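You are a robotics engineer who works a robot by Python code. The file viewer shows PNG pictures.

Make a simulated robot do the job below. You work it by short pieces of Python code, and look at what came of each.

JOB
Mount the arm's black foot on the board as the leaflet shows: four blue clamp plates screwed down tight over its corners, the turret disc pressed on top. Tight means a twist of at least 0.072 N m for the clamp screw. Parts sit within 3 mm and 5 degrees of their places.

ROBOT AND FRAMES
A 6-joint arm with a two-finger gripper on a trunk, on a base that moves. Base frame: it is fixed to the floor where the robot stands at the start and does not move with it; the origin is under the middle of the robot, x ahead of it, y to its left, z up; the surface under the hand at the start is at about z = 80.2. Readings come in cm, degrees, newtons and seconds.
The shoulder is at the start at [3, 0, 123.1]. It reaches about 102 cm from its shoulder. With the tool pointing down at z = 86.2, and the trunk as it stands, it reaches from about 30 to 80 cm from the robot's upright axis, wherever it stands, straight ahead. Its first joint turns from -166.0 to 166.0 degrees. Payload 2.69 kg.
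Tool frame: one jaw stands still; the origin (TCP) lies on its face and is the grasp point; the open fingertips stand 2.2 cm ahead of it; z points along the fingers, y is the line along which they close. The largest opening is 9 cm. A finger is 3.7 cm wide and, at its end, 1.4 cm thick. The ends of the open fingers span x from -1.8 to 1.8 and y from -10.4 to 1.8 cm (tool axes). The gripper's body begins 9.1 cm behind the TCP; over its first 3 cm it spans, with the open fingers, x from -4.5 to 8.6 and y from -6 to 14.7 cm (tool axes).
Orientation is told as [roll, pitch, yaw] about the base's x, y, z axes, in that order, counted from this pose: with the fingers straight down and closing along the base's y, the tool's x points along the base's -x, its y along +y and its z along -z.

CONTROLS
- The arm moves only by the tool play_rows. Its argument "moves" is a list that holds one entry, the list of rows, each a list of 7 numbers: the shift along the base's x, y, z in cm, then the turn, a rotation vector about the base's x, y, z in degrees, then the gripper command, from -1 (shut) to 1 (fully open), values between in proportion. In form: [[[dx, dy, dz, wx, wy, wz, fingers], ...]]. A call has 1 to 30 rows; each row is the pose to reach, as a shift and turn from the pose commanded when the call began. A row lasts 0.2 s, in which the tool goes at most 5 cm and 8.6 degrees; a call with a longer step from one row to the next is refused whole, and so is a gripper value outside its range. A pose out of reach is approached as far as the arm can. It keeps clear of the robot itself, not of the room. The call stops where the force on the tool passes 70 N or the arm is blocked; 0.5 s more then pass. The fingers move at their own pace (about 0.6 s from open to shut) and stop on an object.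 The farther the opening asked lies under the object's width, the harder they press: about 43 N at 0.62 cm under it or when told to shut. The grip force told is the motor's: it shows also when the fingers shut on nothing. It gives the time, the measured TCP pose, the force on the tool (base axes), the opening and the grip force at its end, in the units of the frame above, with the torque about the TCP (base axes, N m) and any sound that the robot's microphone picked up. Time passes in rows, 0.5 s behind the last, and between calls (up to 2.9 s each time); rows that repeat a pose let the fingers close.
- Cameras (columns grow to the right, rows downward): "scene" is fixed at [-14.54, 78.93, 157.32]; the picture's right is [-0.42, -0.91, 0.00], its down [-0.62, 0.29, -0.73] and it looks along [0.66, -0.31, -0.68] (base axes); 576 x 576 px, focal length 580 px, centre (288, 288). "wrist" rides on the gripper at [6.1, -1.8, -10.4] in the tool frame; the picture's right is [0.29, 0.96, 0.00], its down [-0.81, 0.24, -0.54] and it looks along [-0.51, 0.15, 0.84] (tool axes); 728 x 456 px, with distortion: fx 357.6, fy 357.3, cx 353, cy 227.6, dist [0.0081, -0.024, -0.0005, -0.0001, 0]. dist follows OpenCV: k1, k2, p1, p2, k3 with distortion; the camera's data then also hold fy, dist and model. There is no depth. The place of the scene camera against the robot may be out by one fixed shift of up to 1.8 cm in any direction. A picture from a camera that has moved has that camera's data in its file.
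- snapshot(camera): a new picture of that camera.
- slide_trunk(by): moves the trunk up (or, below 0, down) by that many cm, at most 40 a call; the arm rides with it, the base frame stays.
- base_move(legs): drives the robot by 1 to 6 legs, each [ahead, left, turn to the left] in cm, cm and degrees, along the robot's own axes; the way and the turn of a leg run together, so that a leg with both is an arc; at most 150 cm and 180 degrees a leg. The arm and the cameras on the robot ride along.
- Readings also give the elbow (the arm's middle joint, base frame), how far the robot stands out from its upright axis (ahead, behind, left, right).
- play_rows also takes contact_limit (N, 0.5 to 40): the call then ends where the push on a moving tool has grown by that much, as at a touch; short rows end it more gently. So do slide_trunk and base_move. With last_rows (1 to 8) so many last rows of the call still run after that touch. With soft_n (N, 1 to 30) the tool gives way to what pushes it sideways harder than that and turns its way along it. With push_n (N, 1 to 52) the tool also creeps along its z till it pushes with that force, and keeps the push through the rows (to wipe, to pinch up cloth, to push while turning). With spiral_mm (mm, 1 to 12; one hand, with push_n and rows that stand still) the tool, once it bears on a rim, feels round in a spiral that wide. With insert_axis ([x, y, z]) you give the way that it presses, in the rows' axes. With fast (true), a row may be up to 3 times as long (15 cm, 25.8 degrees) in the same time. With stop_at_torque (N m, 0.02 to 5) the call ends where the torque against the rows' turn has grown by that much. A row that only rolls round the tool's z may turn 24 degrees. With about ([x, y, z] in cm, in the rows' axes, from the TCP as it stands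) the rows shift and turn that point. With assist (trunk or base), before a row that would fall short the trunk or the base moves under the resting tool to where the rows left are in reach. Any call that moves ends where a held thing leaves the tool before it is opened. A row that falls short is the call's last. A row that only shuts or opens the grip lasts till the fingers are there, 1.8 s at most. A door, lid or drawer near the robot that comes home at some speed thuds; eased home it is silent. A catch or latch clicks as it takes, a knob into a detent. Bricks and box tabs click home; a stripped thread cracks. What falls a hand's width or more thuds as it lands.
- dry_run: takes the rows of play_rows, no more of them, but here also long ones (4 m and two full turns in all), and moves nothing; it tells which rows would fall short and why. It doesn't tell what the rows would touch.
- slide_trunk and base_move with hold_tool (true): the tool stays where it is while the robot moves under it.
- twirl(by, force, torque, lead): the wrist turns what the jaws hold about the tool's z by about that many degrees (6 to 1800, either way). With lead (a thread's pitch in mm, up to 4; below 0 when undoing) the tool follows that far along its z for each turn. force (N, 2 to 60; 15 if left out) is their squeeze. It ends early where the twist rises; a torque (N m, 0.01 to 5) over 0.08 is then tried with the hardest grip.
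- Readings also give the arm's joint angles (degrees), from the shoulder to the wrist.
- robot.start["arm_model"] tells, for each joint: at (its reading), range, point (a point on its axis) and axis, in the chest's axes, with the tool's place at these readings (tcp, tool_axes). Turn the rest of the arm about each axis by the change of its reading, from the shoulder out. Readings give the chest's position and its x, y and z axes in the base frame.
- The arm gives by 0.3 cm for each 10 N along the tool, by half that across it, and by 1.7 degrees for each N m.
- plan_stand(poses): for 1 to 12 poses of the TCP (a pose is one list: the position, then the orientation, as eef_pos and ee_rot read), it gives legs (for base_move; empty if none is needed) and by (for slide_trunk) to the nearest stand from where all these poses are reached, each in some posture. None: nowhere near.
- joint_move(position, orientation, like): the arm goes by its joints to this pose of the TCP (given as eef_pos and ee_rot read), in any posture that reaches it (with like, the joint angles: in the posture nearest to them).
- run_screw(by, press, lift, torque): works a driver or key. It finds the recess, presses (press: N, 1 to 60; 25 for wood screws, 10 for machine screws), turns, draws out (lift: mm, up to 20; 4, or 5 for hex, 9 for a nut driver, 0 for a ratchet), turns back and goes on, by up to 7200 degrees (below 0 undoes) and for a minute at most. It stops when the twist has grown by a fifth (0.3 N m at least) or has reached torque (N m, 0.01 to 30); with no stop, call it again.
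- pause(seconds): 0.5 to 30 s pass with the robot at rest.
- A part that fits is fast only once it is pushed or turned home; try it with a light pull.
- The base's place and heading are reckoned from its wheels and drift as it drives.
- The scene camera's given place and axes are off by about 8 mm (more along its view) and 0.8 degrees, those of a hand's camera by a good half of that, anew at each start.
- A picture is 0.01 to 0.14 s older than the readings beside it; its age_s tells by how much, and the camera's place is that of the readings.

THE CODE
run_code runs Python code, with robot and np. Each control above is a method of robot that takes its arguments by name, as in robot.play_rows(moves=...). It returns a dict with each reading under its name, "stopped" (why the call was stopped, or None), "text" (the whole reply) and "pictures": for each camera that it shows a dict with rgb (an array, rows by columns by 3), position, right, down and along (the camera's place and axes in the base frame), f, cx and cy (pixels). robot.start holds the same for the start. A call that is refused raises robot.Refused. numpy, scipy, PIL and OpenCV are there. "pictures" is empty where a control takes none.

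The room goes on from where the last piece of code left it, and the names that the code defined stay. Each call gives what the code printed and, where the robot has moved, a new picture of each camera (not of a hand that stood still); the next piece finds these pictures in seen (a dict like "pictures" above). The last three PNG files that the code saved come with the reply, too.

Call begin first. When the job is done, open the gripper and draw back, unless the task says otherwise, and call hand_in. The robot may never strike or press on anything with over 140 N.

Request:
begin()

```text
The code runs in /workdir/runs/start0.
time_s: 0.0
eef_pos: [52.67, 6.2, 114.18]
ee_rot: [-0.1, 0.1, 0.0]
wrist_force: [-0.1, -0.2, 0.3]
ft_torque: [-0.03, 0.0, 0.0]
grip_width: 8.99
grip_force: 0.1
joint angles: [-7.1, 21.7, 0.0, 108.6, 0.0, 49.5, 7.2]
elbow: [21.45, 2.49, 159.28]
trunk travel left (down, up): [-30.0, 24.0]
robot x, y, heading: [0.23, 0.37, 0.2]
stands out: [58.0, 27.0, 27.0, 27.0]
chest position: [0.33, 0.02, 123.04]
chest axes: [[1.0, 0.0, -0.0028], [0.0, 1.0, -0.0003], [0.0028, 0.0003, 1.0]]
at 0 s; pictures: scene, wrist
```

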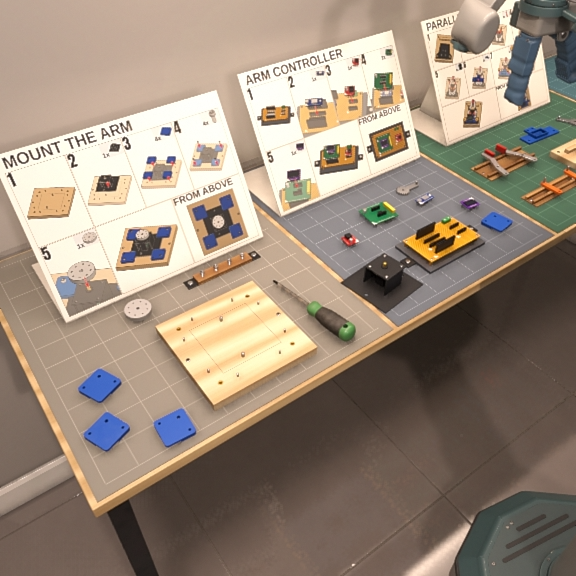

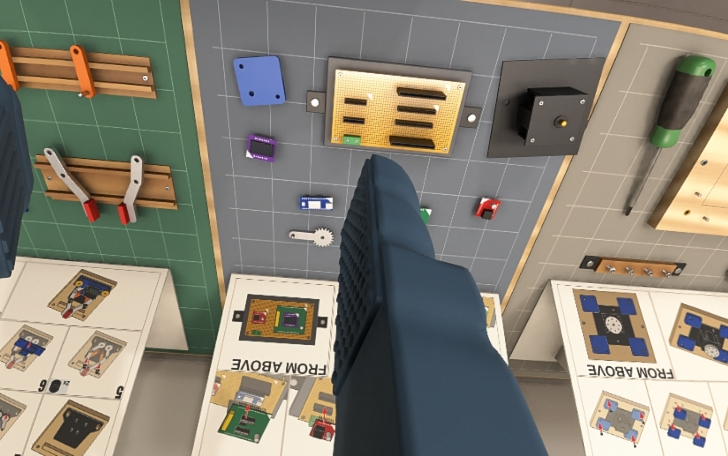

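```python
from PIL import Image
import cv2
s=robot.start
print({k:v for k,v in s.items() if k not in('pictures','text')})
for c,p in s['pictures'].items():
    print(c,{k:v for k,v in p.items() if k!='rgb'})
im=Image.fromarray(s['pictures']['scene']['rgb'])
im.crop((0,80,290,330)).resize((1160,1000),Image.LANCZOS).save('a.png')
im.crop((60,230,440,470)).resize((1330,840),Image.LANCZOS).save('b.png')
```

```text
{'stopped': None, 'time_s': 0.0, 'eef_pos': [52.67, 6.2, 114.18], 'ee_rot': [-0.1, 0.1, 0.0], 'wrist_force': [-0.1, -0.2, 0.3], 'ft_torque': [-0.03, 0.0, 0.0], 'grip_width': 8.99, 'grip_force': 0.1, 'joint angles': [-7.1, 21.7, 0.0, 108.6, 0.0, 49.5, 7.2], 'elbow': [21.45, 2.49, 159.28], 'trunk travel left (down, up)': [-30.0, 24.0], 'robot x, y, heading': [0.23, 0.37, 0.2], 'stands out': [58.0, 27.0, 27.0, 27.0], 'chest position': [0.33, 0.02, 123.04], 'chest axes': [[1.0, 0.0, -0.0028], [0.0, 1.0, -0.0003], [0.0028, 0.0003, 1.0]], 'arm_model': {'at': [-7.15, 21.72, 0.0, 108.63, -0.02, 49.55, 7.16], 'range': [[-164.0, 164.0], [-84.0, 118.0], [0.0, 0.0], [2.0, 147.0], [-164.0, 164.0], [-115.0, 115.0], [-172.0, 172.0]], 'point': [[2.71, -0.03, -17.24], [2.66, -0.03, 0.07], [7.09, 0.52, 11.39], [21.09, 2.28, 36.34], [32.71, 3.74, 31.63], [52.0, 6.15, 15.2], [52.03, 6.15, 8.2]], 'axis': [[0.0028, 0.0003, -1.0], [-0.1244, 0.9922, -0.0001], [0.0, 0.0, 0.0], [-0.1244, 0.9922, -0.0001], [0.7579, 0.095, -0.6454], [-0.1247, 0.9922, -0.0004], [0.0045, 0.0002, -1.0]], 'slides': [False, False, False, False, False, False, False], 'tcp': [52.11, 6.16, -8.6], 'tool_axes': [[-1.0, 0.0, -0.0045], [0.0, 1.0, 0.0002], [0.0045, 0.0002, -1.0]]}}
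scene {'position': array([-14.54,  78.93, 157.32]), 'right': array([-0.4183, -0.9083,  0.    ]), 'down': array([-0.6204,  0.2857, -0.7304]), 'along': array([ 0.6634, -0.3055, -0.683 ]), 'f': 580.5, 'cx': 288.0, 'cy': 288.0, 'age_s': 0.023}
wrist {'position': array([ 46.67,   4.31, 124.62]), 'right': array([-0.2902,  0.957 ,  0.    ]), 'down': array([0.8086, 0.2451, 0.5347]), 'along': array([ 0.5118,  0.1552, -0.845 ]), 'f': 357.6, 'cx': 353.0, 'cy': 227.6, 'fy': 357.3, 'dist': array([ 0.0081, -0.024 , -0.0005, -0.0001,  0.    ]), 'model': 'radial', 'age_s': 0.037}
at 0 s; pictures: a.png, b.png
```

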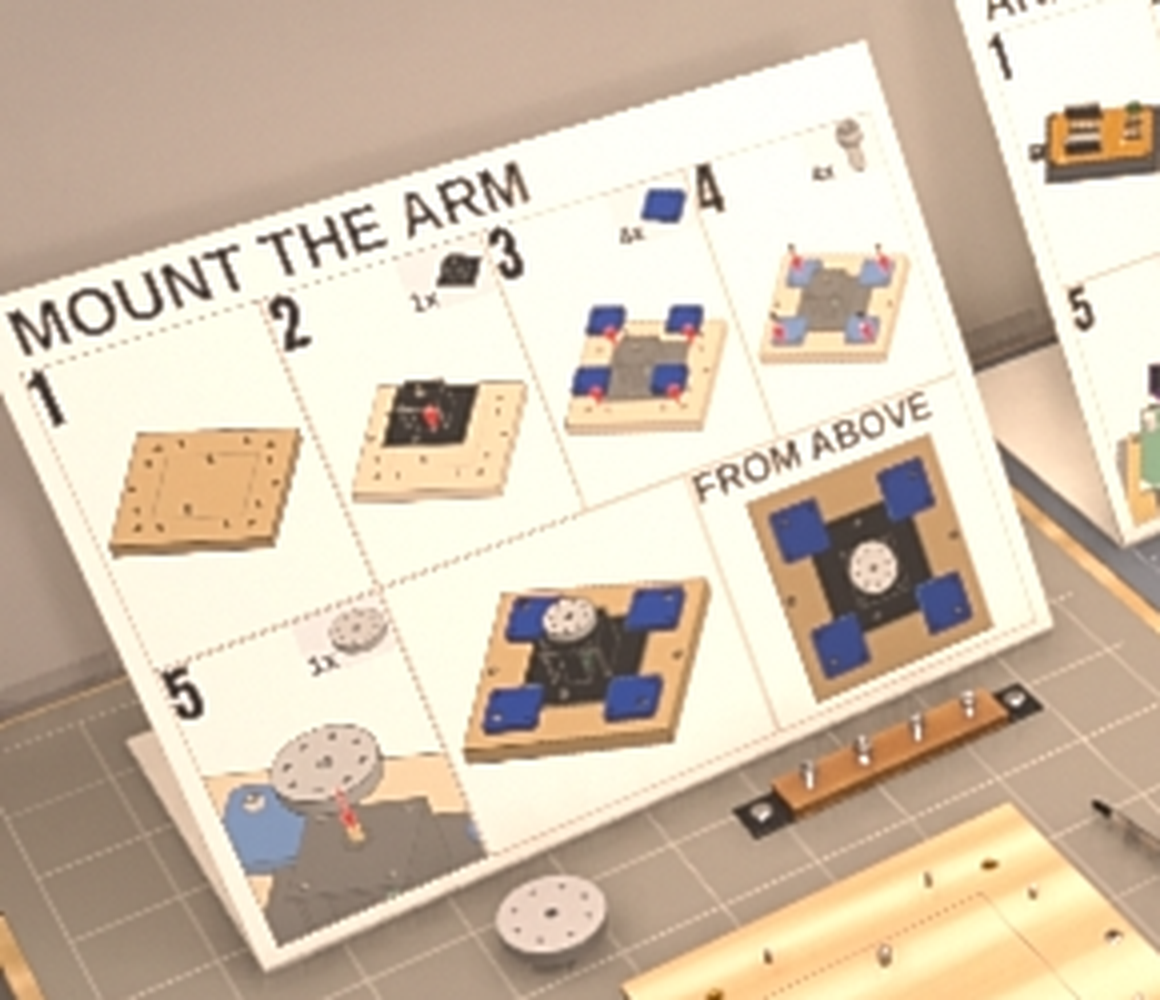

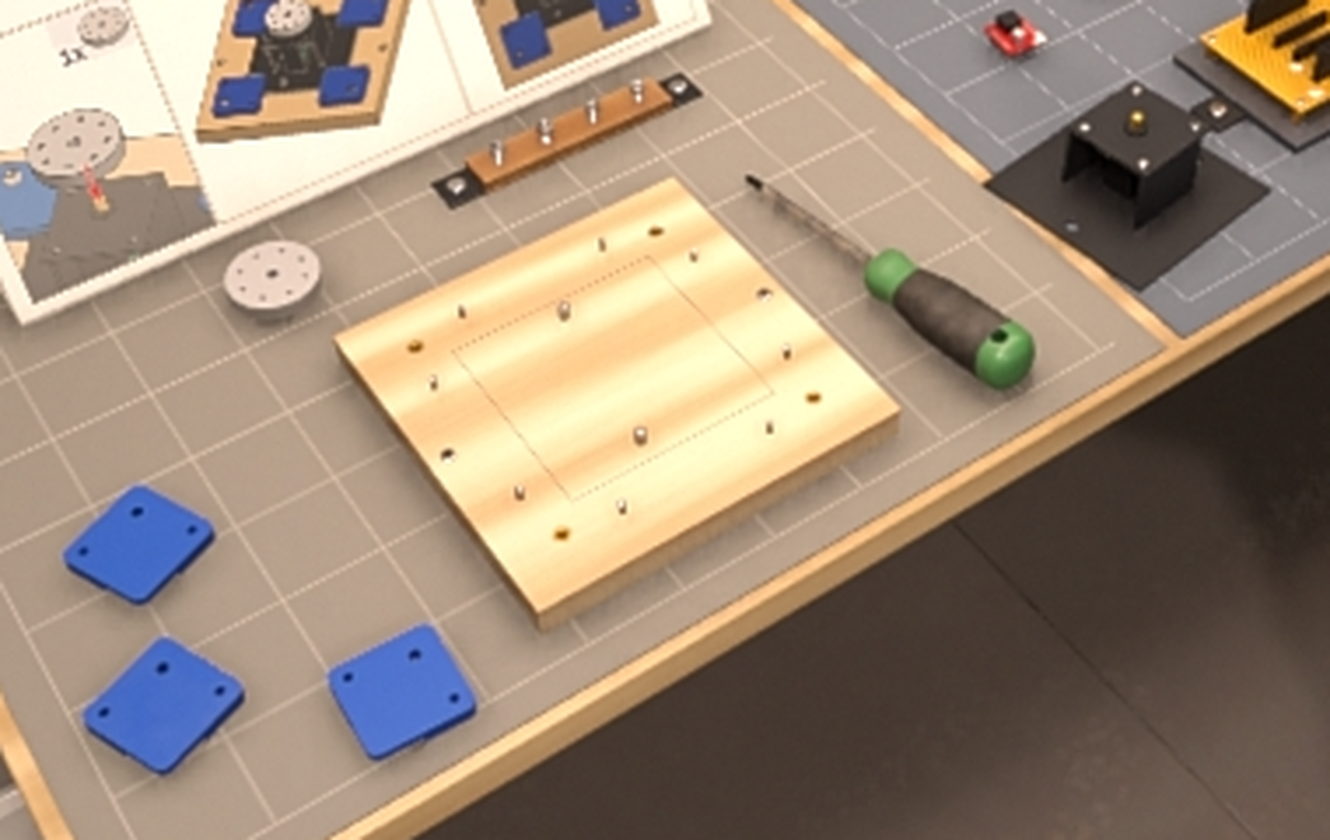

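```python
from scipy.spatial.transform import Rotation as Rot
np.set_printoptions(precision=3,suppress=True,linewidth=160)
def ray(p,u,v):
    if 'dist' in p:
        K=np.array([[p['f'],0,p['cx']],[0,p['fy'],p['cy']],[0,0,1]])
        x,y=cv2.undistortPoints(np.array([[[u,v]]],float),K,np.array(p['dist']))[0,0]
    else:
        x,y=(u-p['cx'])/p['f'],(v-p['cy'])/p['f']
    d=np.array(p['along'])+x*np.array(p['right'])+y*np.array(p['down'])
    return np.array(p['position'],float),d/np.linalg.norm(d)
def onz(p,u,v,z):
    o,d=ray(p,u,v); return o+d*(z-o[2])/d[2]
def proj(p,X):
    X=np.atleast_2d(np.array(X,float))-p['position']
    c=np.stack([X@p['right'],X@p['down'],X@p['along']],1)
    x=c[:,0]/c[:,2];y=c[:,1]/c[:,2]
    if 'dist' in p:
        k1,k2,p1,p2,k3=p['dist'];r2=x*x+y*y;f=1+k1*r2+k2*r2*r2+k3*r2**3
        x,y=x*f+2*p1*x*y+p2*(r2+2*x*x),y*f+p1*(r2+2*y*y)+2*p2*x*y
    return np.stack([p['cx']+p['f']*x,p['cy']+p.get('fy',p['f'])*y],1)
S0=s['pictures']['scene'];W0=s['pictures']['wrist']
for n,u,v,z in [('bA',156,327,82),('bB',252,281,82),('bC',317,347,82),('bD',214,404,82),('p1',100,385,81),('p2',107,431,81),('p3',175,427,81),('p4',496,221,81),('disc',138,308,82),('foot',385,265,84),('tip',274,281,81),('butt',350,335,81.5),('s1',202,274,82),('s4',242,256,82),('edge1',97,512,80.2),('edge2',396,333,80.2),('leafL',66,321,80.2),('leafR',263,236,80.2),('leaf2L',281,215,80.2)]:
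    print(n,onz(S0,u,v,z))
for n,u,v,z in [('p4',259,80,81),('foot',562,122,84),('tip',627,213,81),('butt',700,60,81.5),('s4',610,270,82)]:
    print(n,onz(W0,u,v,z))
```

```text
bA [59.213 70.723 82.   ]
bB [63.308 50.708 82.   ]
bC [43.096 46.918 82.   ]
bD [39.318 66.88  82.   ]
p1 [51.366 82.381 81.   ]
p2 [42.152 83.183 81.   ]
p3 [38.506 73.567 81.   ]
p4 [60.049 -5.705 81.   ]
disc [65.242 72.447 82.   ]
foot [54.747 26.401 84.   ]
tip [62.547 46.437 81.   ]
butt [43.54  40.171 81.5  ]
s1 [69.264 58.8   82.   ]
s4 [71.094 49.719 82.   ]
edge1 [30.352 87.211 80.2  ]
edge2 [41.503 31.765 80.2  ]
leafL [69.348 85.114 80.2  ]
leafR [77.492 42.469 80.2  ]
leaf2L [82.842 35.817 80.2  ]
p4 [57.084 -3.762 81.   ]
foot [50.843 30.331 84.   ]
tip [59.536 48.662 81.   ]
butt [40.172 43.068 81.5  ]
s4 [68.442 52.001 82.   ]
at 0 s; pictures: none, as the robot has not moved
```

```python
r=robot.base_move(legs=[[-5,0,0],[0,42,0],[0,0,11]])
print(r['text'])
```

```text
time_s: 4.0
eef_pos: [45.42, 59.14, 114.26]
ee_rot: [0.0, 0.1, 10.9]
wrist_force: [0.2, 1.0, -0.1]
ft_torque: [0.03, 0.0, -0.02]
grip_width: 8.99
grip_force: 0.1
joint angles: [-7.1, 21.8, 0.0, 108.6, -0.1, 49.6, 7.2]
elbow: [15.38, 49.33, 159.29]
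trunk travel left (down, up): [-30.0, 24.0]
robot x, y, heading: [-5.07, 42.95, 11.0]
stands out: [58.1, 27.0, 27.0, 27.0]
chest position: [-4.89, 42.94, 123.23]
chest axes: [[0.9817, 0.1904, -0.0028], [-0.1904, 0.9817, -0.0001], [0.0027, 0.0007, 1.0]]
at 4 s; pictures: scene, wrist
```

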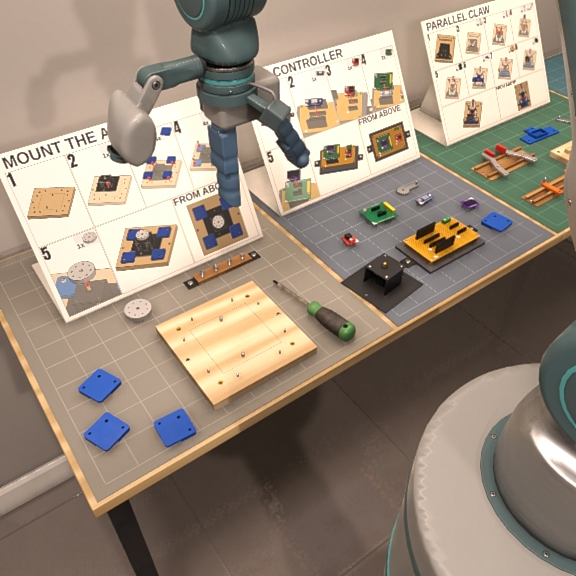

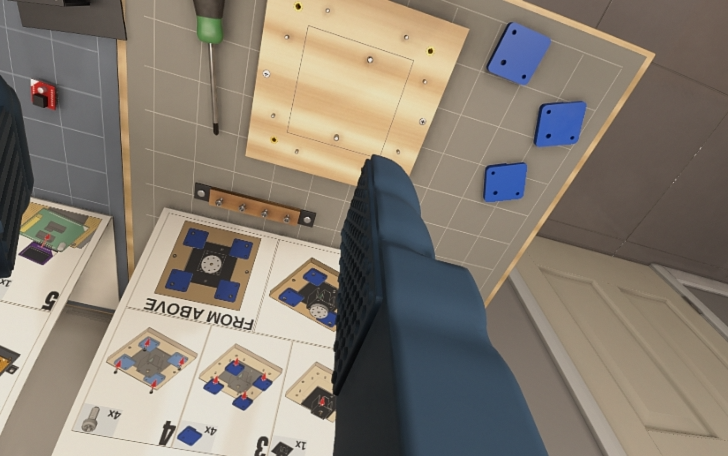

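```python
R0=np.diag([-1.,1,-1])
def RR(roll=0,pitch=0,yaw=0): return Rot.from_euler('xyz',[roll,pitch,yaw],degrees=True).as_matrix()@R0
def eul(R): return Rot.from_matrix(R@R0.T).as_euler('xyz',degrees=True)
ST={'r':r,'g':1.0}
def upd(r):
    ST['r']=r; return r
def pose():
    r=ST['r']; return np.array(r['eef_pos'],float),RR(*r['ee_rot'])
def brief(r=None):
    r=r or ST['r']
    print('t',r['time_s'],'pos',r['eef_pos'],'rot',r['ee_rot'],'F',r['wrist_force'],'T',r['ft_torque'],'w',r['grip_width'],'gf',r['grip_force'],'stop',r['stopped'], [ (k,v) for k,v in r.items() if 'sound' in k or 'mean' in k])
def rows_to(dp,rv,g,step=3.0,astep=7.0,hold=0):
    n=int(max(1,np.ceil(np.linalg.norm(dp)/step),np.ceil(np.linalg.norm(rv)/astep)))
    return [[*(np.array(dp)*i/n),*(np.array(rv)*i/n),g] for i in range(1,n+1)]+[[*dp,*rv,g]]*hold
def play(rows,**k):
    rows=[[float(x) for x in row] for row in rows]
    return upd(robot.play_rows(moves=[rows],**k))
def rel(dp=(0,0,0),rv=(0,0,0),g=None,step=3.0,astep=7.0,hold=0,**k):
    if g is not None: ST['g']=g
    dp=np.array(dp,float);rv=np.array(rv,float)
    n=int(max(1,np.ceil(np.linalg.norm(dp)/step),np.ceil(np.linalg.norm(rv)/astep)))
    m=int(np.ceil(n/(30-hold)))
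    for j in range(m):
        r=play(rows_to(dp/m,rv/m,ST['g'],step,astep,hold if j==m-1 else 0),**k)
        if r['stopped']: print('STOP',r['stopped']);break
    return r
def go(p=None,R=None,g=None,fix=0,**k):
    p0,Rc=pose()
    if p is None:p=p0
    if R is None:R=Rc
    r=rel(np.array(p)-p0,Rot.from_matrix(R@Rc.T).as_rotvec(degrees=True),g,**k)
    for i in range(fix):
        if r['stopped']:break
        p0,Rc=pose();e=np.array(p)-p0;rv=Rot.from_matrix(R@Rc.T).as_rotvec(degrees=True)
        if np.linalg.norm(e)<0.025 and np.linalg.norm(rv)<0.2:break
        r=rel(e,rv)
    return r
CP=np.array([6.1,-1.8,-10.4])
Rc0=RR(*s['ee_rot'])
CAX=Rc0.T@np.stack([W0['right'],W0['down'],W0['along']],1)
def lookpos(T,R,u,v,d):
    c=np.array([(u-353)/357.6,(v-227.6)/357.3,1]);c/=np.linalg.norm(c)
    return np.array(T)-R@(CP+CAX@c*d)
PICS={}
def snap(name,cam='wrist'):
    r=robot.snapshot(camera=cam); p=r['pictures'][cam]; p['tcp']=pose(); PICS[name]=p; return p
def show(p,fn,box=None,z=2,rot=False,pts=None,gam=1.0):
    a=p['rgb']
    if gam!=1:a=(255*(a/255.)**gam).astype(np.uint8)
    im=Image.fromarray(a)
    if box is None: box=(0,0,im.size[0],im.size[1])
    box=[int(round(b)) for b in box]
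    im=im.crop(box);im=im.resize((int(im.size[0]*z),int(im.size[1]*z)),Image.BICUBIC)
    if pts is not None:
        from PIL import ImageDraw
        d=ImageDraw.Draw(im)
        for u,v in pts:
            x=(u+.5-box[0])*z;y=(v+.5-box[1])*z
            d.line([x-4,y,x+4,y],fill=(255,0,0));d.line([x,y-4,x,y+4],fill=(255,0,0))
    if rot: im=im.rotate(180)
    if fn: im.save(fn)
    return im
W1=seen['wrist']
print(onz(W1,165,209,80.5),onz(W1,210,262,84), onz(W1,85,420,98))
R=RR(0,-15,25)
T=[74,53,88]
print(lookpos(T,R,200,200,24))
```

```text
[73.728 44.081 80.5  ] [76.792 52.58  84.   ] [98.358 46.126 98.   ]
[62.839 56.379 95.089]
at 4 s; pictures: none, as the robot has not moved
```

```python
R=RR(0,-10,25)
go([60,60,101],R);brief()
p=snap('L1');show(p,'a.png',z=2,rot=True)
```

```text
t 6.6 pos [59.98, 59.96, 101.06] rot [-0.1, -9.9, 25.1] F [-0.1, 0.4, 0.3] T [0.0, -0.02, 0.01] w 8.99 gf 0.0 stop None []
at 7 s; pictures: scene, wrist, a.png
```

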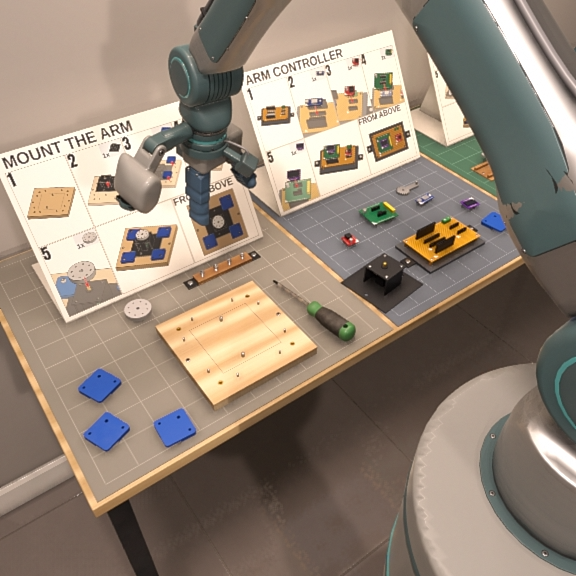

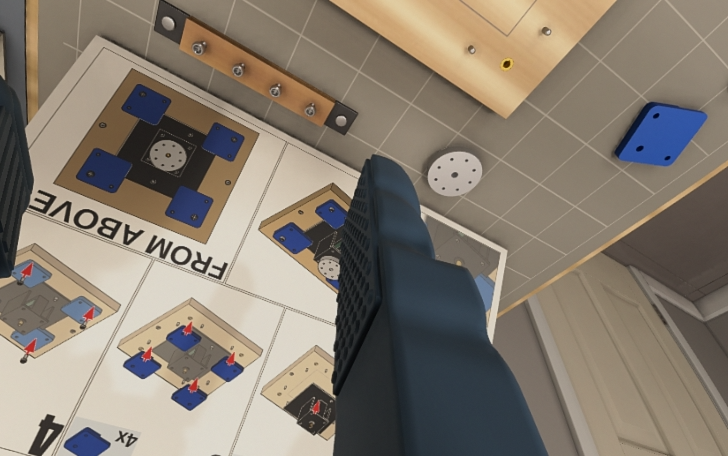

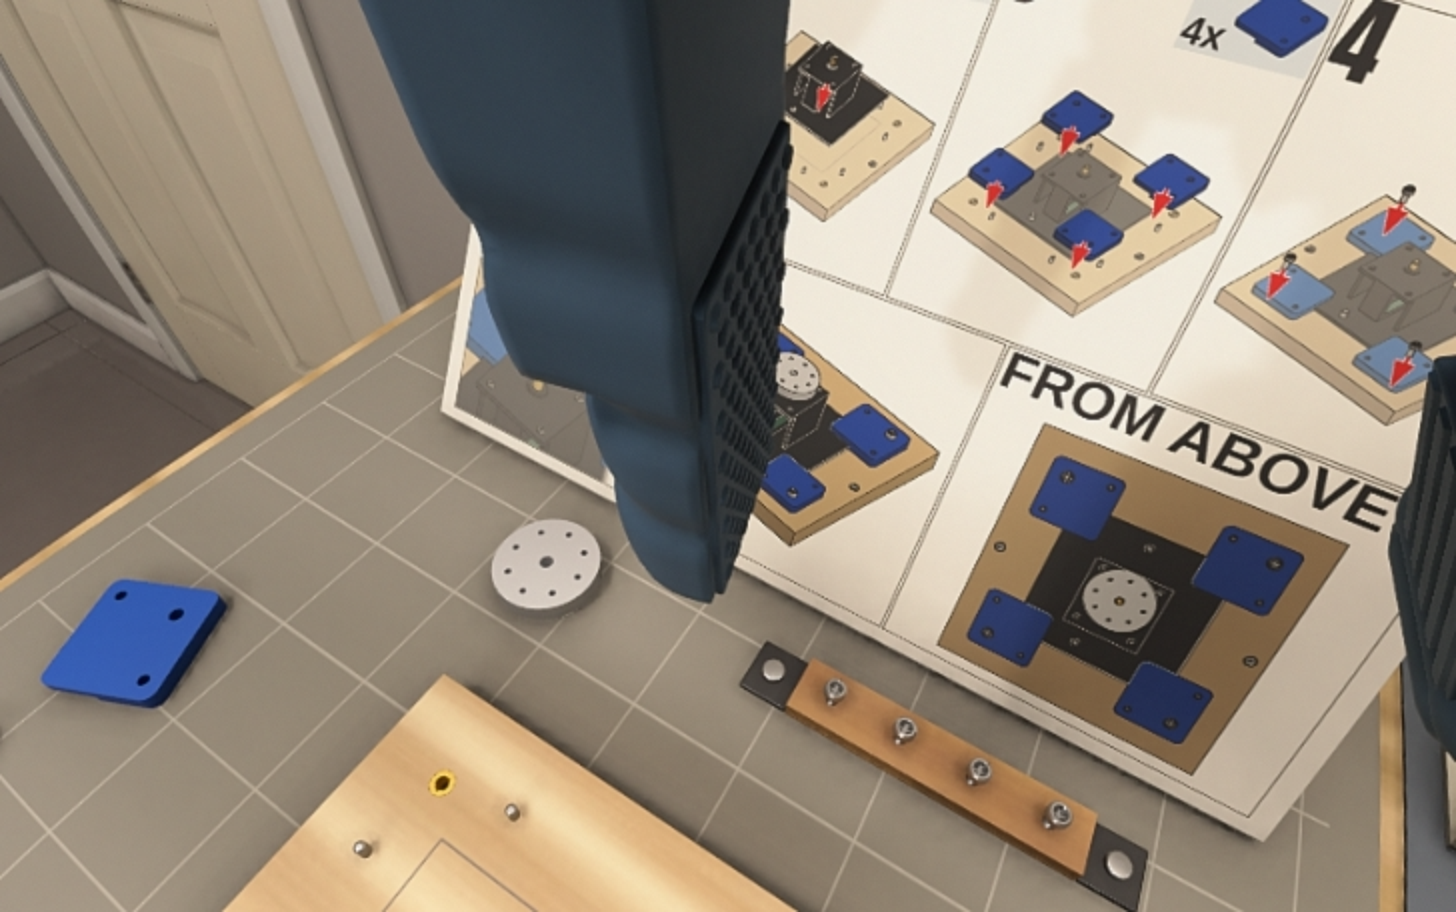

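```python
R=RR(0,-15,0)
go([66,63,96],R);brief()
p=snap('L2');show(p,'a.png',z=2,rot=True)
go([64,72,96],R);brief()
p=snap('L3');show(p,'b.png',z=2,rot=True)
```

```text
t 8.0 pos [65.8, 63.04, 95.88] rot [0.1, -15.0, -0.2] F [-0.1, 0.2, -1.0] T [-0.01, 0.01, -0.03] w 8.99 gf 0.0 stop None []
t 9.8 pos [64.11, 71.87, 95.8] rot [0.1, -15.0, -0.1] F [0.6, 0.7, 0.1] T [0.0, -0.05, -0.02] w 8.99 gf 0.1 stop None []
at 10 s; pictures: scene, wrist, a.png, b.png
```

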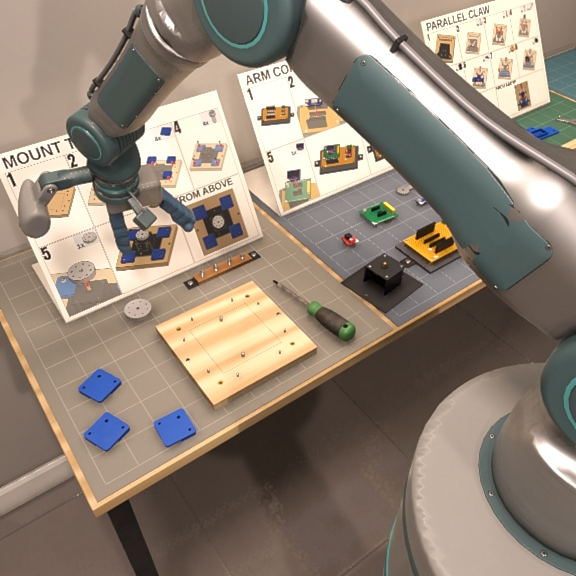

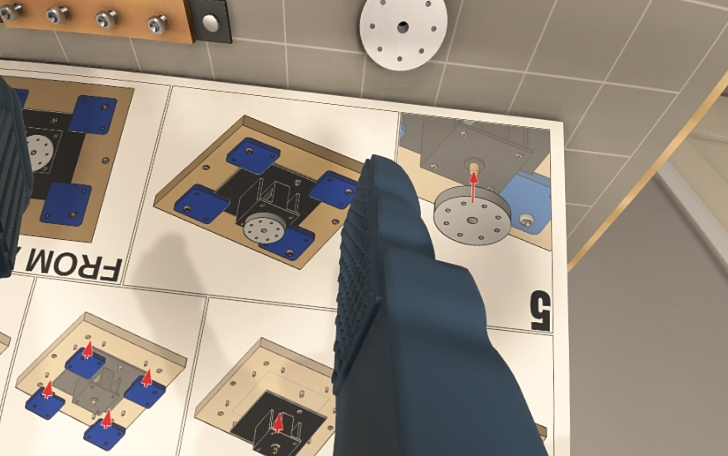

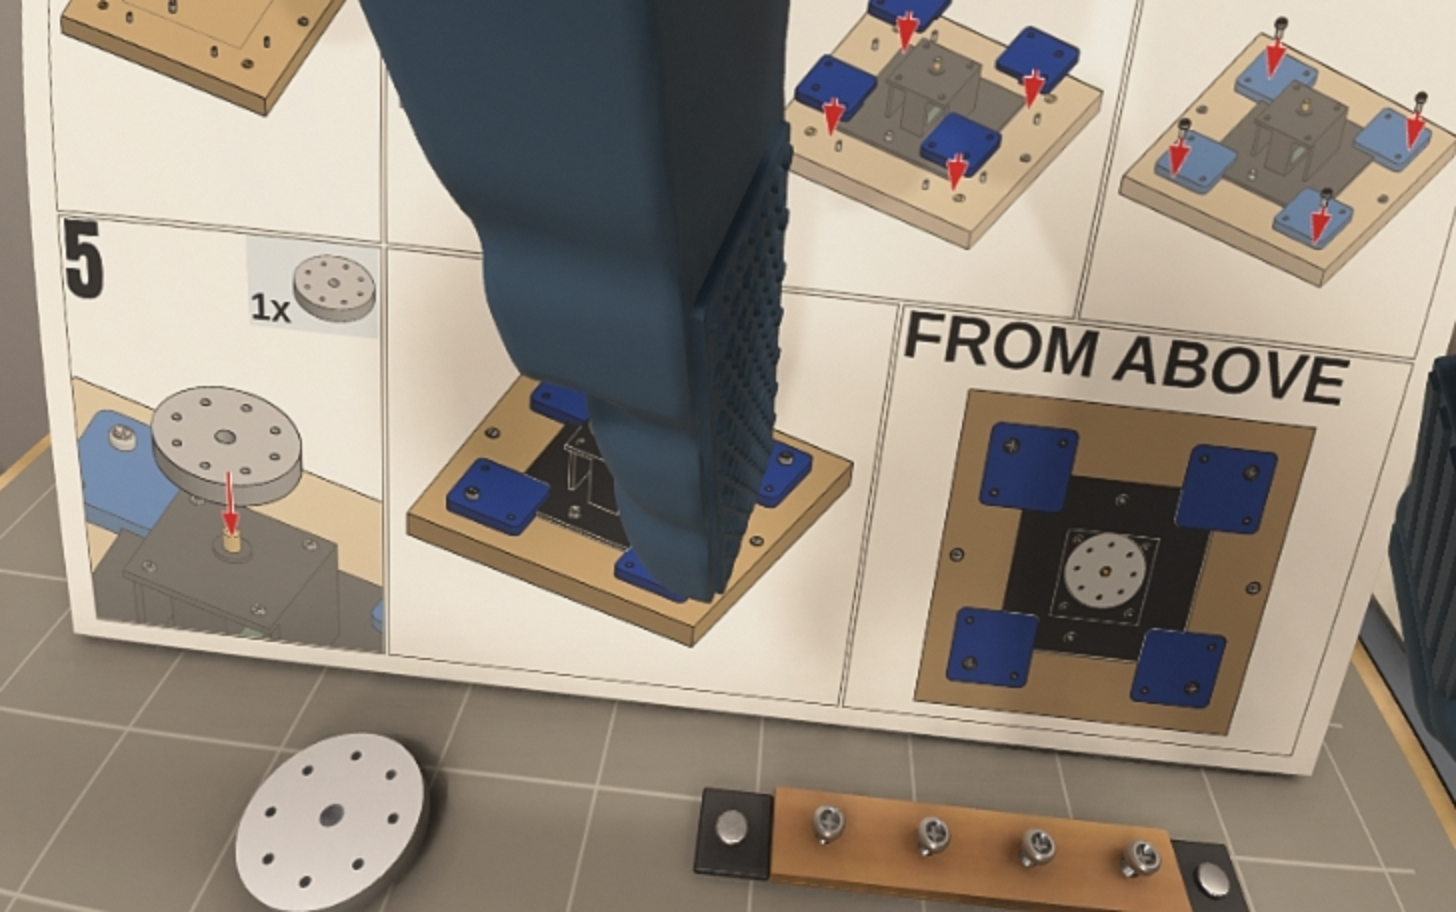

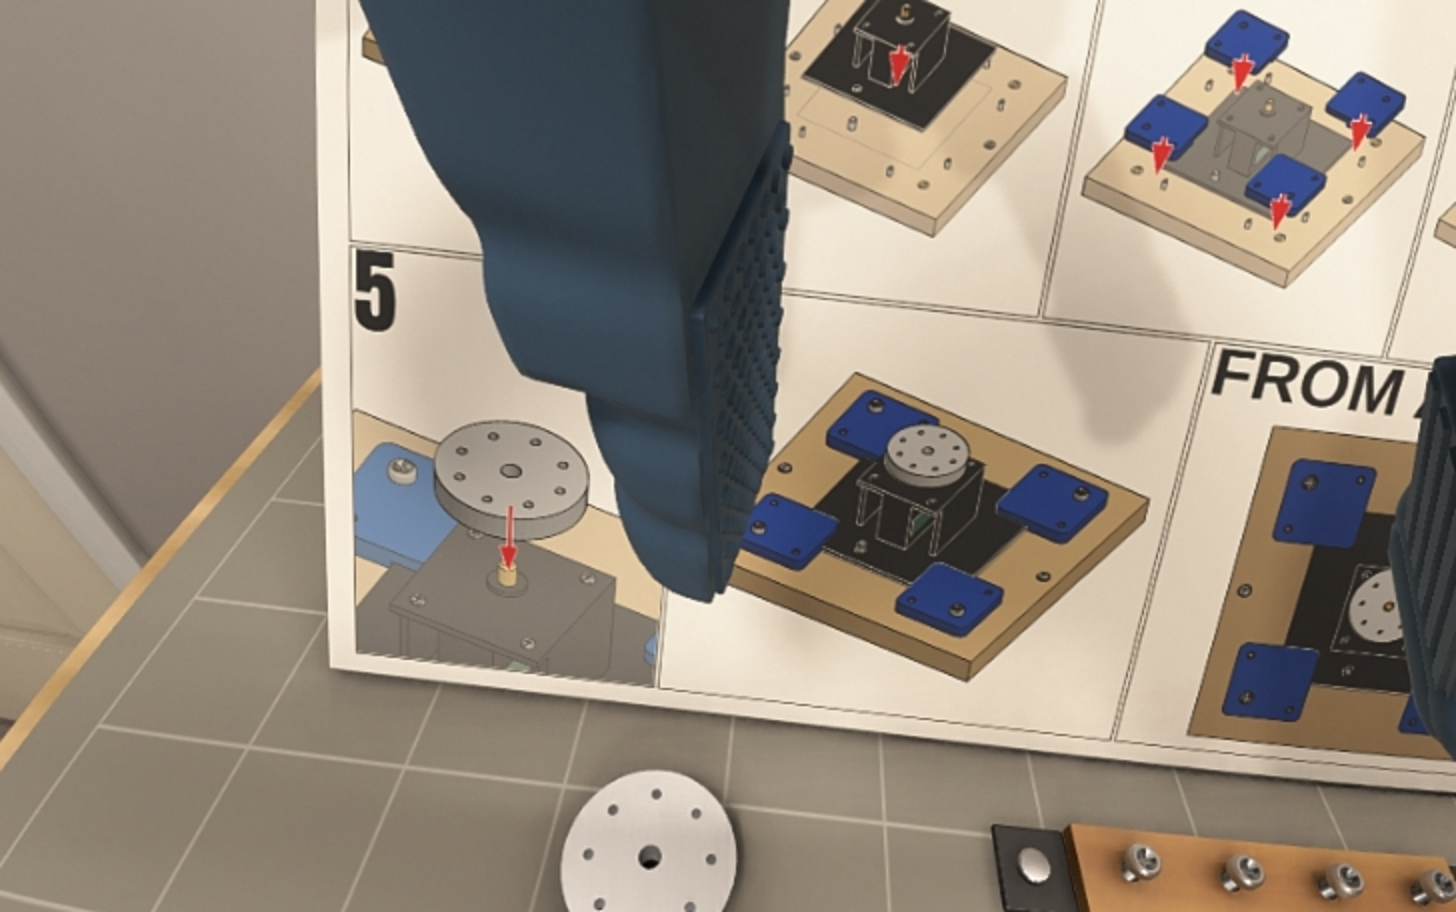

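```python
BC=np.array([48.3,61,82.])
views=[(RR(0,20,11),200,200,26),(RR(0,30,11),350,90,22),(RR(0,0,11),200,120,24),(RR(0,15,60),200,200,24),(RR(0,15,-45),200,200,24),(RR(0,0,-80),200,130,26),(RR(0,0,100),200,130,26),(RR(0,25,11),570,170,26),(RR(15,10,11),200,200,20),(RR(-15,10,11),200,200,20)]
for R,u,v,d in views: print(lookpos(BC,R,u,v,d))
go([55,65,100],RR(0,0,11))
ims=[]
for i,(R,u,v,d) in enumerate(views[:5]):
    go(lookpos(BC,R,u,v,d),R,hold=2);brief()
    ims.append(snap('B%d'%i))
def sheet(ps,fn,cols=2,z=1):
    ims=[show(p,None,z=z) if isinstance(p,dict) else p for p in ps]
    w=max(i.size[0] for i in ims);h=max(i.size[1] for i in ims)
    S=Image.new('RGB',(w*cols,h*int(np.ceil(len(ims)/cols))))
    for i,im in enumerate(ims):S.paste(im,(w*(i%cols),h*(i//cols)))
    S.save(fn)
sheet(ims,'a.png')
```

```text
[43.299 68.46  94.677]
[55.264 63.045 90.721]
[44.391 69.143 92.991]
[39.574 61.443 92.483]
[50.987 69.314 92.483]
[56.748 66.108 94.573]
[39.852 55.892 94.573]
[56.439 48.758 90.474]
[44.301 65.355 90.062]
[43.125 68.21  86.605]
t 12.9 pos [43.15, 68.29, 94.66] rot [-0.4, 20.1, 11.1] F [0.3, -0.4, 0.5] T [-0.02, -0.02, 0.0] w 8.99 gf 0.0 stop None [('mean force', [-0.24, 0.32, -0.47])]
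t 14.7 pos [55.21, 62.95, 90.64] rot [0.1, 30.3, 10.7] F [-0.6, 0.4, -0.7] T [0.0, -0.02, 0.0] w 8.99 gf 0.1 stop None [('mean force', [0.58, 0.02, 0.16])]
t 16.2 pos [44.61, 69.31, 92.83] rot [-0.1, -0.3, 11.3] F [0.3, -0.7, 0.5] T [0.0, -0.02, 0.02] w 8.99 gf 0.1 stop None [('mean force', [-0.25, -0.12, -0.36])]
t 18.4 pos [39.61, 61.38, 92.73] rot [0.3, 15.1, 59.9] F [0.6, -0.3, -0.2] T [0.01, -0.01, -0.03] w 8.99 gf 0.0 stop None [('mean force', [-0.41, 0.19, -0.1])]
t 22.2 pos [50.97, 69.39, 92.35] rot [-0.4, 15.0, -44.8] F [0.5, 0.4, -0.2] T [-0.01, 0.01, 0.02] w 8.99 gf 0.1 stop None [('mean force', [0.12, -0.11, 0.07])]
at 22 s; pictures: scene, wrist, a.png
```

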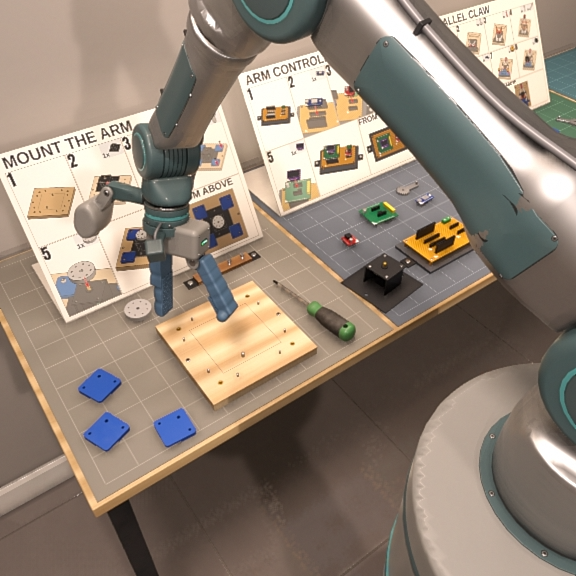

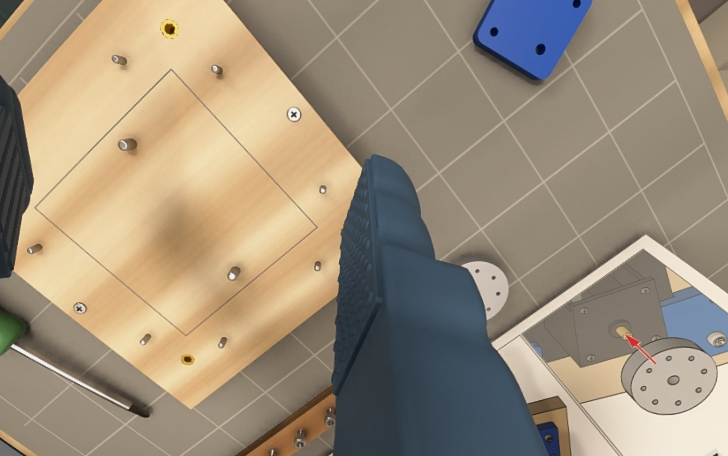

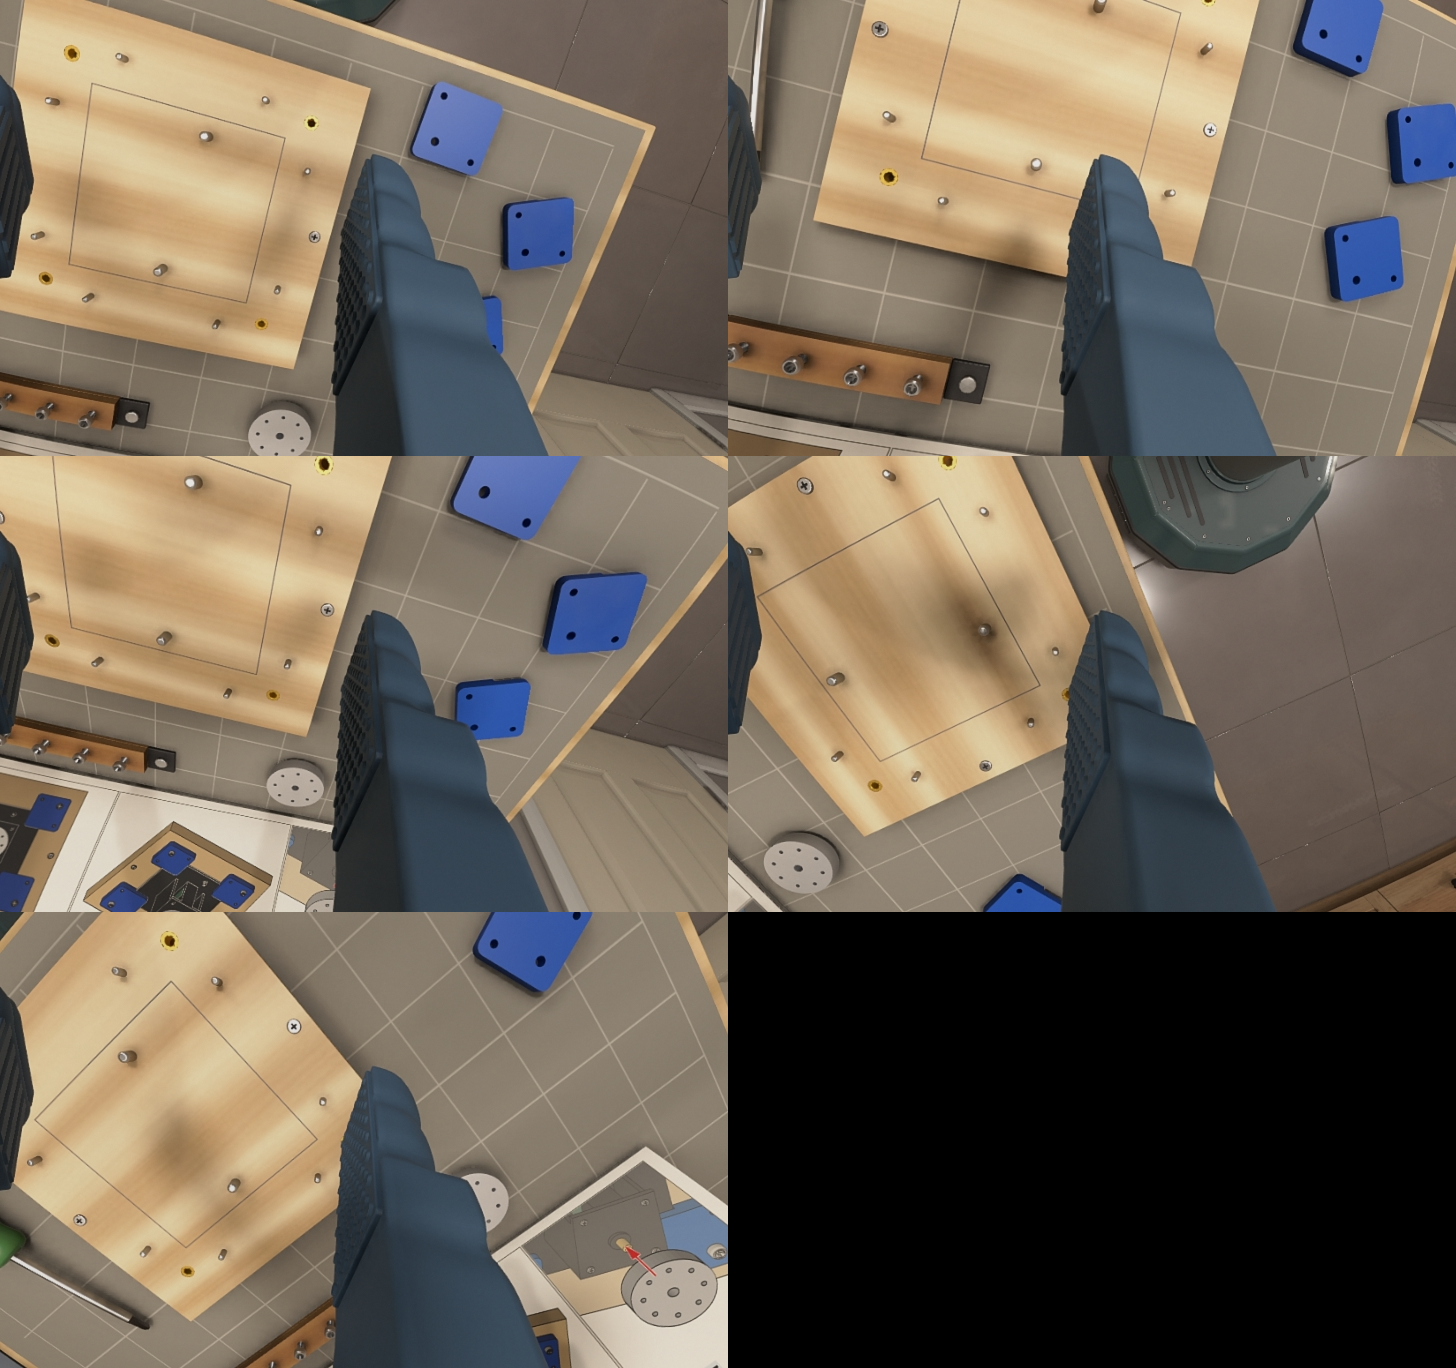

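```python
views=[(RR(0,5,-80),200,170,26),(RR(0,20,11),570,170,26),(RR(15,15,11),200,200,25),(RR(-15,20,11),200,200,27),(RR(0,5,100),200,170,27),(RR(0,20,11),200,200,33)]
ims=[]
for i,(R,u,v,d) in enumerate(views):
    P=lookpos(BC,R,u,v,d);print(P)
    go(P,R,hold=2);brief()
    ims.append(snap('B%d'%(i+5)))
sheet(ims,'a.png')
```

```text
[56.032 67.298 94.08 ]
t 23.9 pos [55.79, 67.25, 94.04] rot [0.2, 5.3, -80.4] F [0.4, 0.1, 0.6] T [0.02, -0.01, 0.0] w 8.99 gf 0.0 stop None [('mean force', [0.47, -0.05, 0.1])]
[55.693 48.613 90.935]
t 28.0 pos [55.71, 48.7, 91.02] rot [0.2, 20.0, 11.2] F [-0.7, -1.6, 0.9] T [0.02, 0.04, 0.02] w 8.99 gf 0.1 stop None [('mean force', [0.28, -0.41, -0.11])]
[43.552 65.364 95.085]
t 30.2 pos [43.45, 65.4, 95.06] rot [15.0, 14.7, 11.0] F [0.3, 0.6, -0.1] T [-0.02, -0.03, -0.02] w 8.99 gf 0.0 stop None [('mean force', [0.31, 0.99, 0.1])]
[41.651 71.138 93.178]
t 32.5 pos [41.86, 70.95, 92.93] rot [-15.2, 19.9, 10.8] F [0.1, -0.3, -0.7] T [-0.02, -0.04, -0.01] w 8.99 gf 0.0 stop None [('mean force', [-0.02, 0.03, 0.27])]
[40.374 54.276 94.963]
t 35.7 pos [40.45, 54.11, 95.02] rot [0.0, 5.2, 100.1] F [-0.3, -0.4, -0.8] T [-0.02, 0.01, 0.03] w 8.99 gf 0.1 stop None [('mean force', [0.05, 0.03, 0.4])]
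[ 41.47   69.881 101.283]
t 38.8 pos [41.37, 70.1, 101.46] rot [0.0, 19.8, 10.9] F [-0.9, -0.3, 0.2] T [-0.02, 0.0, 0.04] w 8.99 gf 0.0 stop None [('mean force', [0.18, 0.28, 0.31])]
at 39 s; pictures: scene, wrist, a.png
```

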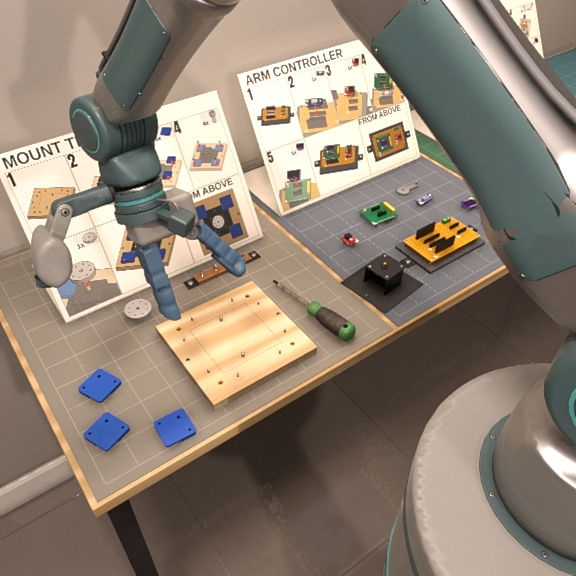

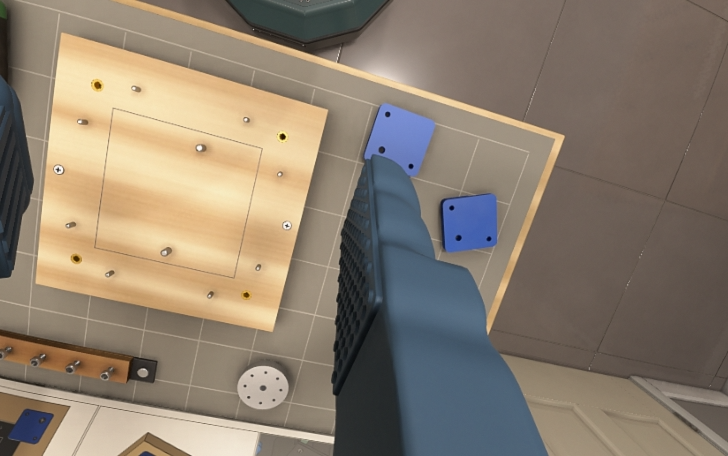

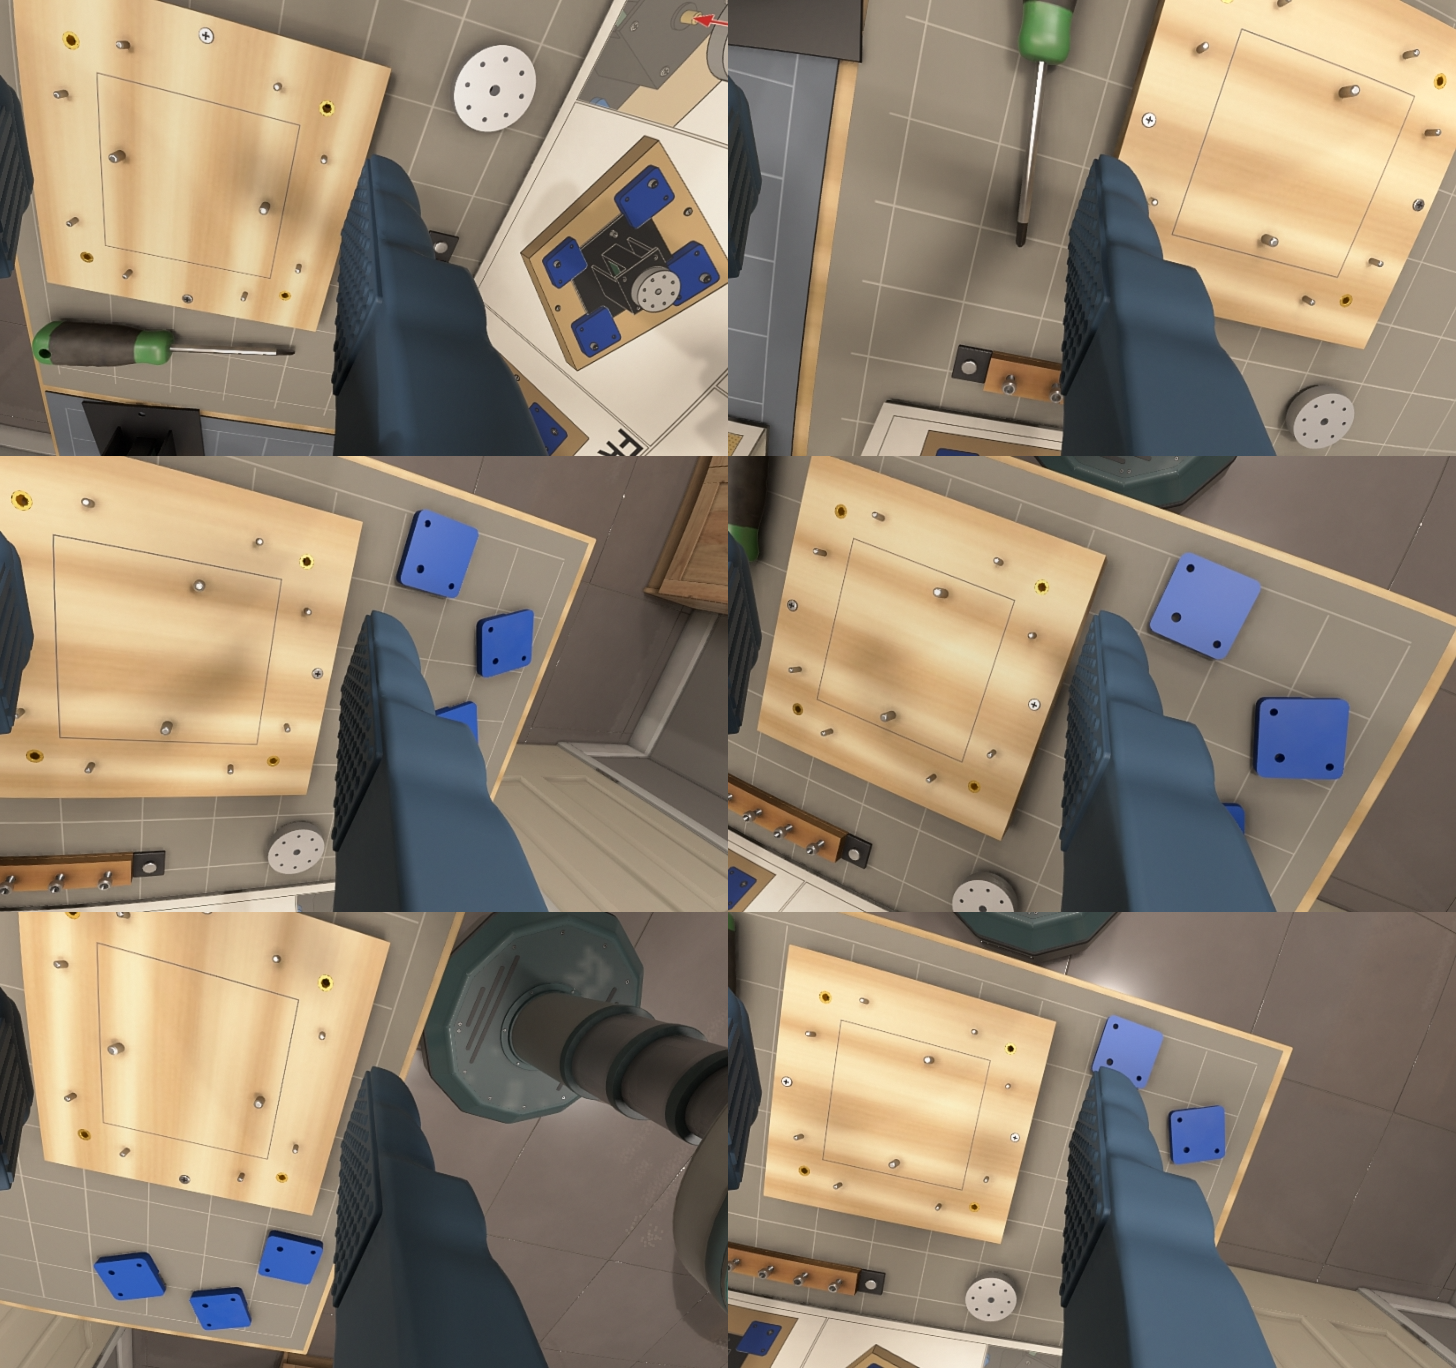

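```python
from scipy import ndimage as ndi
from scipy.optimize import least_squares
p=PICS['B10']
ins0={'iNR':(97,85),'iNL':(282,136),'iFL':(246,295),'iFR':(76,258)}
out0={'oNR':(113,108),'oNL':(262,149),'oFL':(234,277),'oFR':(95,247)}
X0={k:onz(p,*v,82) for k,v in {**ins0,**out0}.items()}
print(X0)
def yellow(p):
    a=p['rgb'].astype(float)
    m=(a[...,2]/(a[...,0]+1)<0.42)&(a[...,1]/(a[...,0]+1)>0.66)&(a[...,0]>90)
    m=ndi.binary_fill_holes(ndi.binary_closing(m,iterations=2))
    L,n=ndi.label(m);out=[]
    for i in range(1,n+1):
        yy,xx=np.nonzero(L==i)
        if 30<len(xx)<600 and xx.min()>2 and yy.min()>2 and xx.max()<725 and yy.max()<453: out.append((xx.mean(),yy.mean(),len(xx)))
    return out
names=['B%d'%i for i in range(11)]
OBS={}
for n in names:
    p=PICS[n];c=yellow(p);o={}
    for k in ins0:
        q=proj(p,X0[k])[0]
        if c:
            d=[np.hypot(x-q[0],y-q[1]) for x,y,_ in c];j=np.argmin(d)
            if d[j]<35:o[k]=np.array(c[j][:2])
    OBS[n]=o;print(n,o)
    P,R=p['tcp'];print('   camoff',R.T@(p['position']-P), (R.T@np.stack([p['right'],p['down'],p['along']],1)-CAX).max())
```

```text
{'iNR': array([43.118, 50.701, 82.   ]), 'iNL': array([40.246, 64.991, 82.   ]), 'iFL': array([54.629, 67.868, 82.   ]), 'iFR': array([57.364, 53.554, 82.   ]), 'oNR': array([44.218, 52.336, 82.   ]), 'oNL': array([41.958, 63.948, 82.   ]), 'oFL': array([53.451, 66.226, 82.   ]), 'oFR': array([55.756, 54.663, 82.   ])}
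B0 {'iNR': array([71.194, 52.753]), 'iFL': array([260.917, 323.702]), 'iFR': array([ 45.292, 277.738])}
   camoff [  6.114  -1.787 -10.379] 0.00028213630482887275
B1 {'iFR': array([160.531, 176.519])}
   camoff [  6.073  -1.844 -10.284] 0.0022882059122346005
B2 {'iFL': array([272.536, 238.688]), 'iFR': array([ 51.73 , 184.317])}
   camoff [  6.203  -1.99  -10.449] 0.001035427012130441
B3 {'iNL': array([336.717, 238.087]), 'iFL': array([146.589, 329.411])}
   camoff [  6.084  -1.776 -10.435] 0.0008060045245770198
B4 {'iNL': array([166.114,  28.286]), 'iFR': array([187.019, 359.165])}
   camoff [  6.06   -1.689 -10.508] 0.0014058983198526054
B5 {'iNR': array([ 86.292, 256.764]), 'iNL': array([70.921, 41.053]), 'iFR': array([284.127, 295.382])}
   camoff [  5.975  -1.829 -10.489] 0.0012377629021709268
B6 {'iNL': array([711.948,  81.112]), 'iFL': array([617.647, 300.143])}
   camoff [  6.079  -1.97  -10.362] 0.0017585285878760825
B7 {'iNR': array([20.7  , 43.843]), 'iFL': array([272.644, 304.554]), 'iFR': array([ 34.399, 299.561])}
   camoff [  6.036  -1.934 -10.652] 0.0026890208683887362
B8 {'iNR': array([112.126,  54.992]), 'iNL': array([313.426, 130.721]), 'iFL': array([245.699, 330.195]), 'iFR': array([ 69.319, 252.714])}
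   camoff [  6.188  -1.893 -10.444] 0.0014567433359498464
B9 {'iNL': array([281.417, 265.5  ]), 'iFL': array([ 83.802, 222.217])}
   camoff [  6.123  -1.807 -10.609] 0.002444570142808799
B10 {'iNR': array([96.983, 84.655]), 'iFL': array([245.838, 294.716]), 'iFR': array([ 75.803, 258.184])}
   camoff [  6.192  -1.866 -10.365] 0.001646021931953956
at 39 s; pictures: none, as the robot has not moved
```

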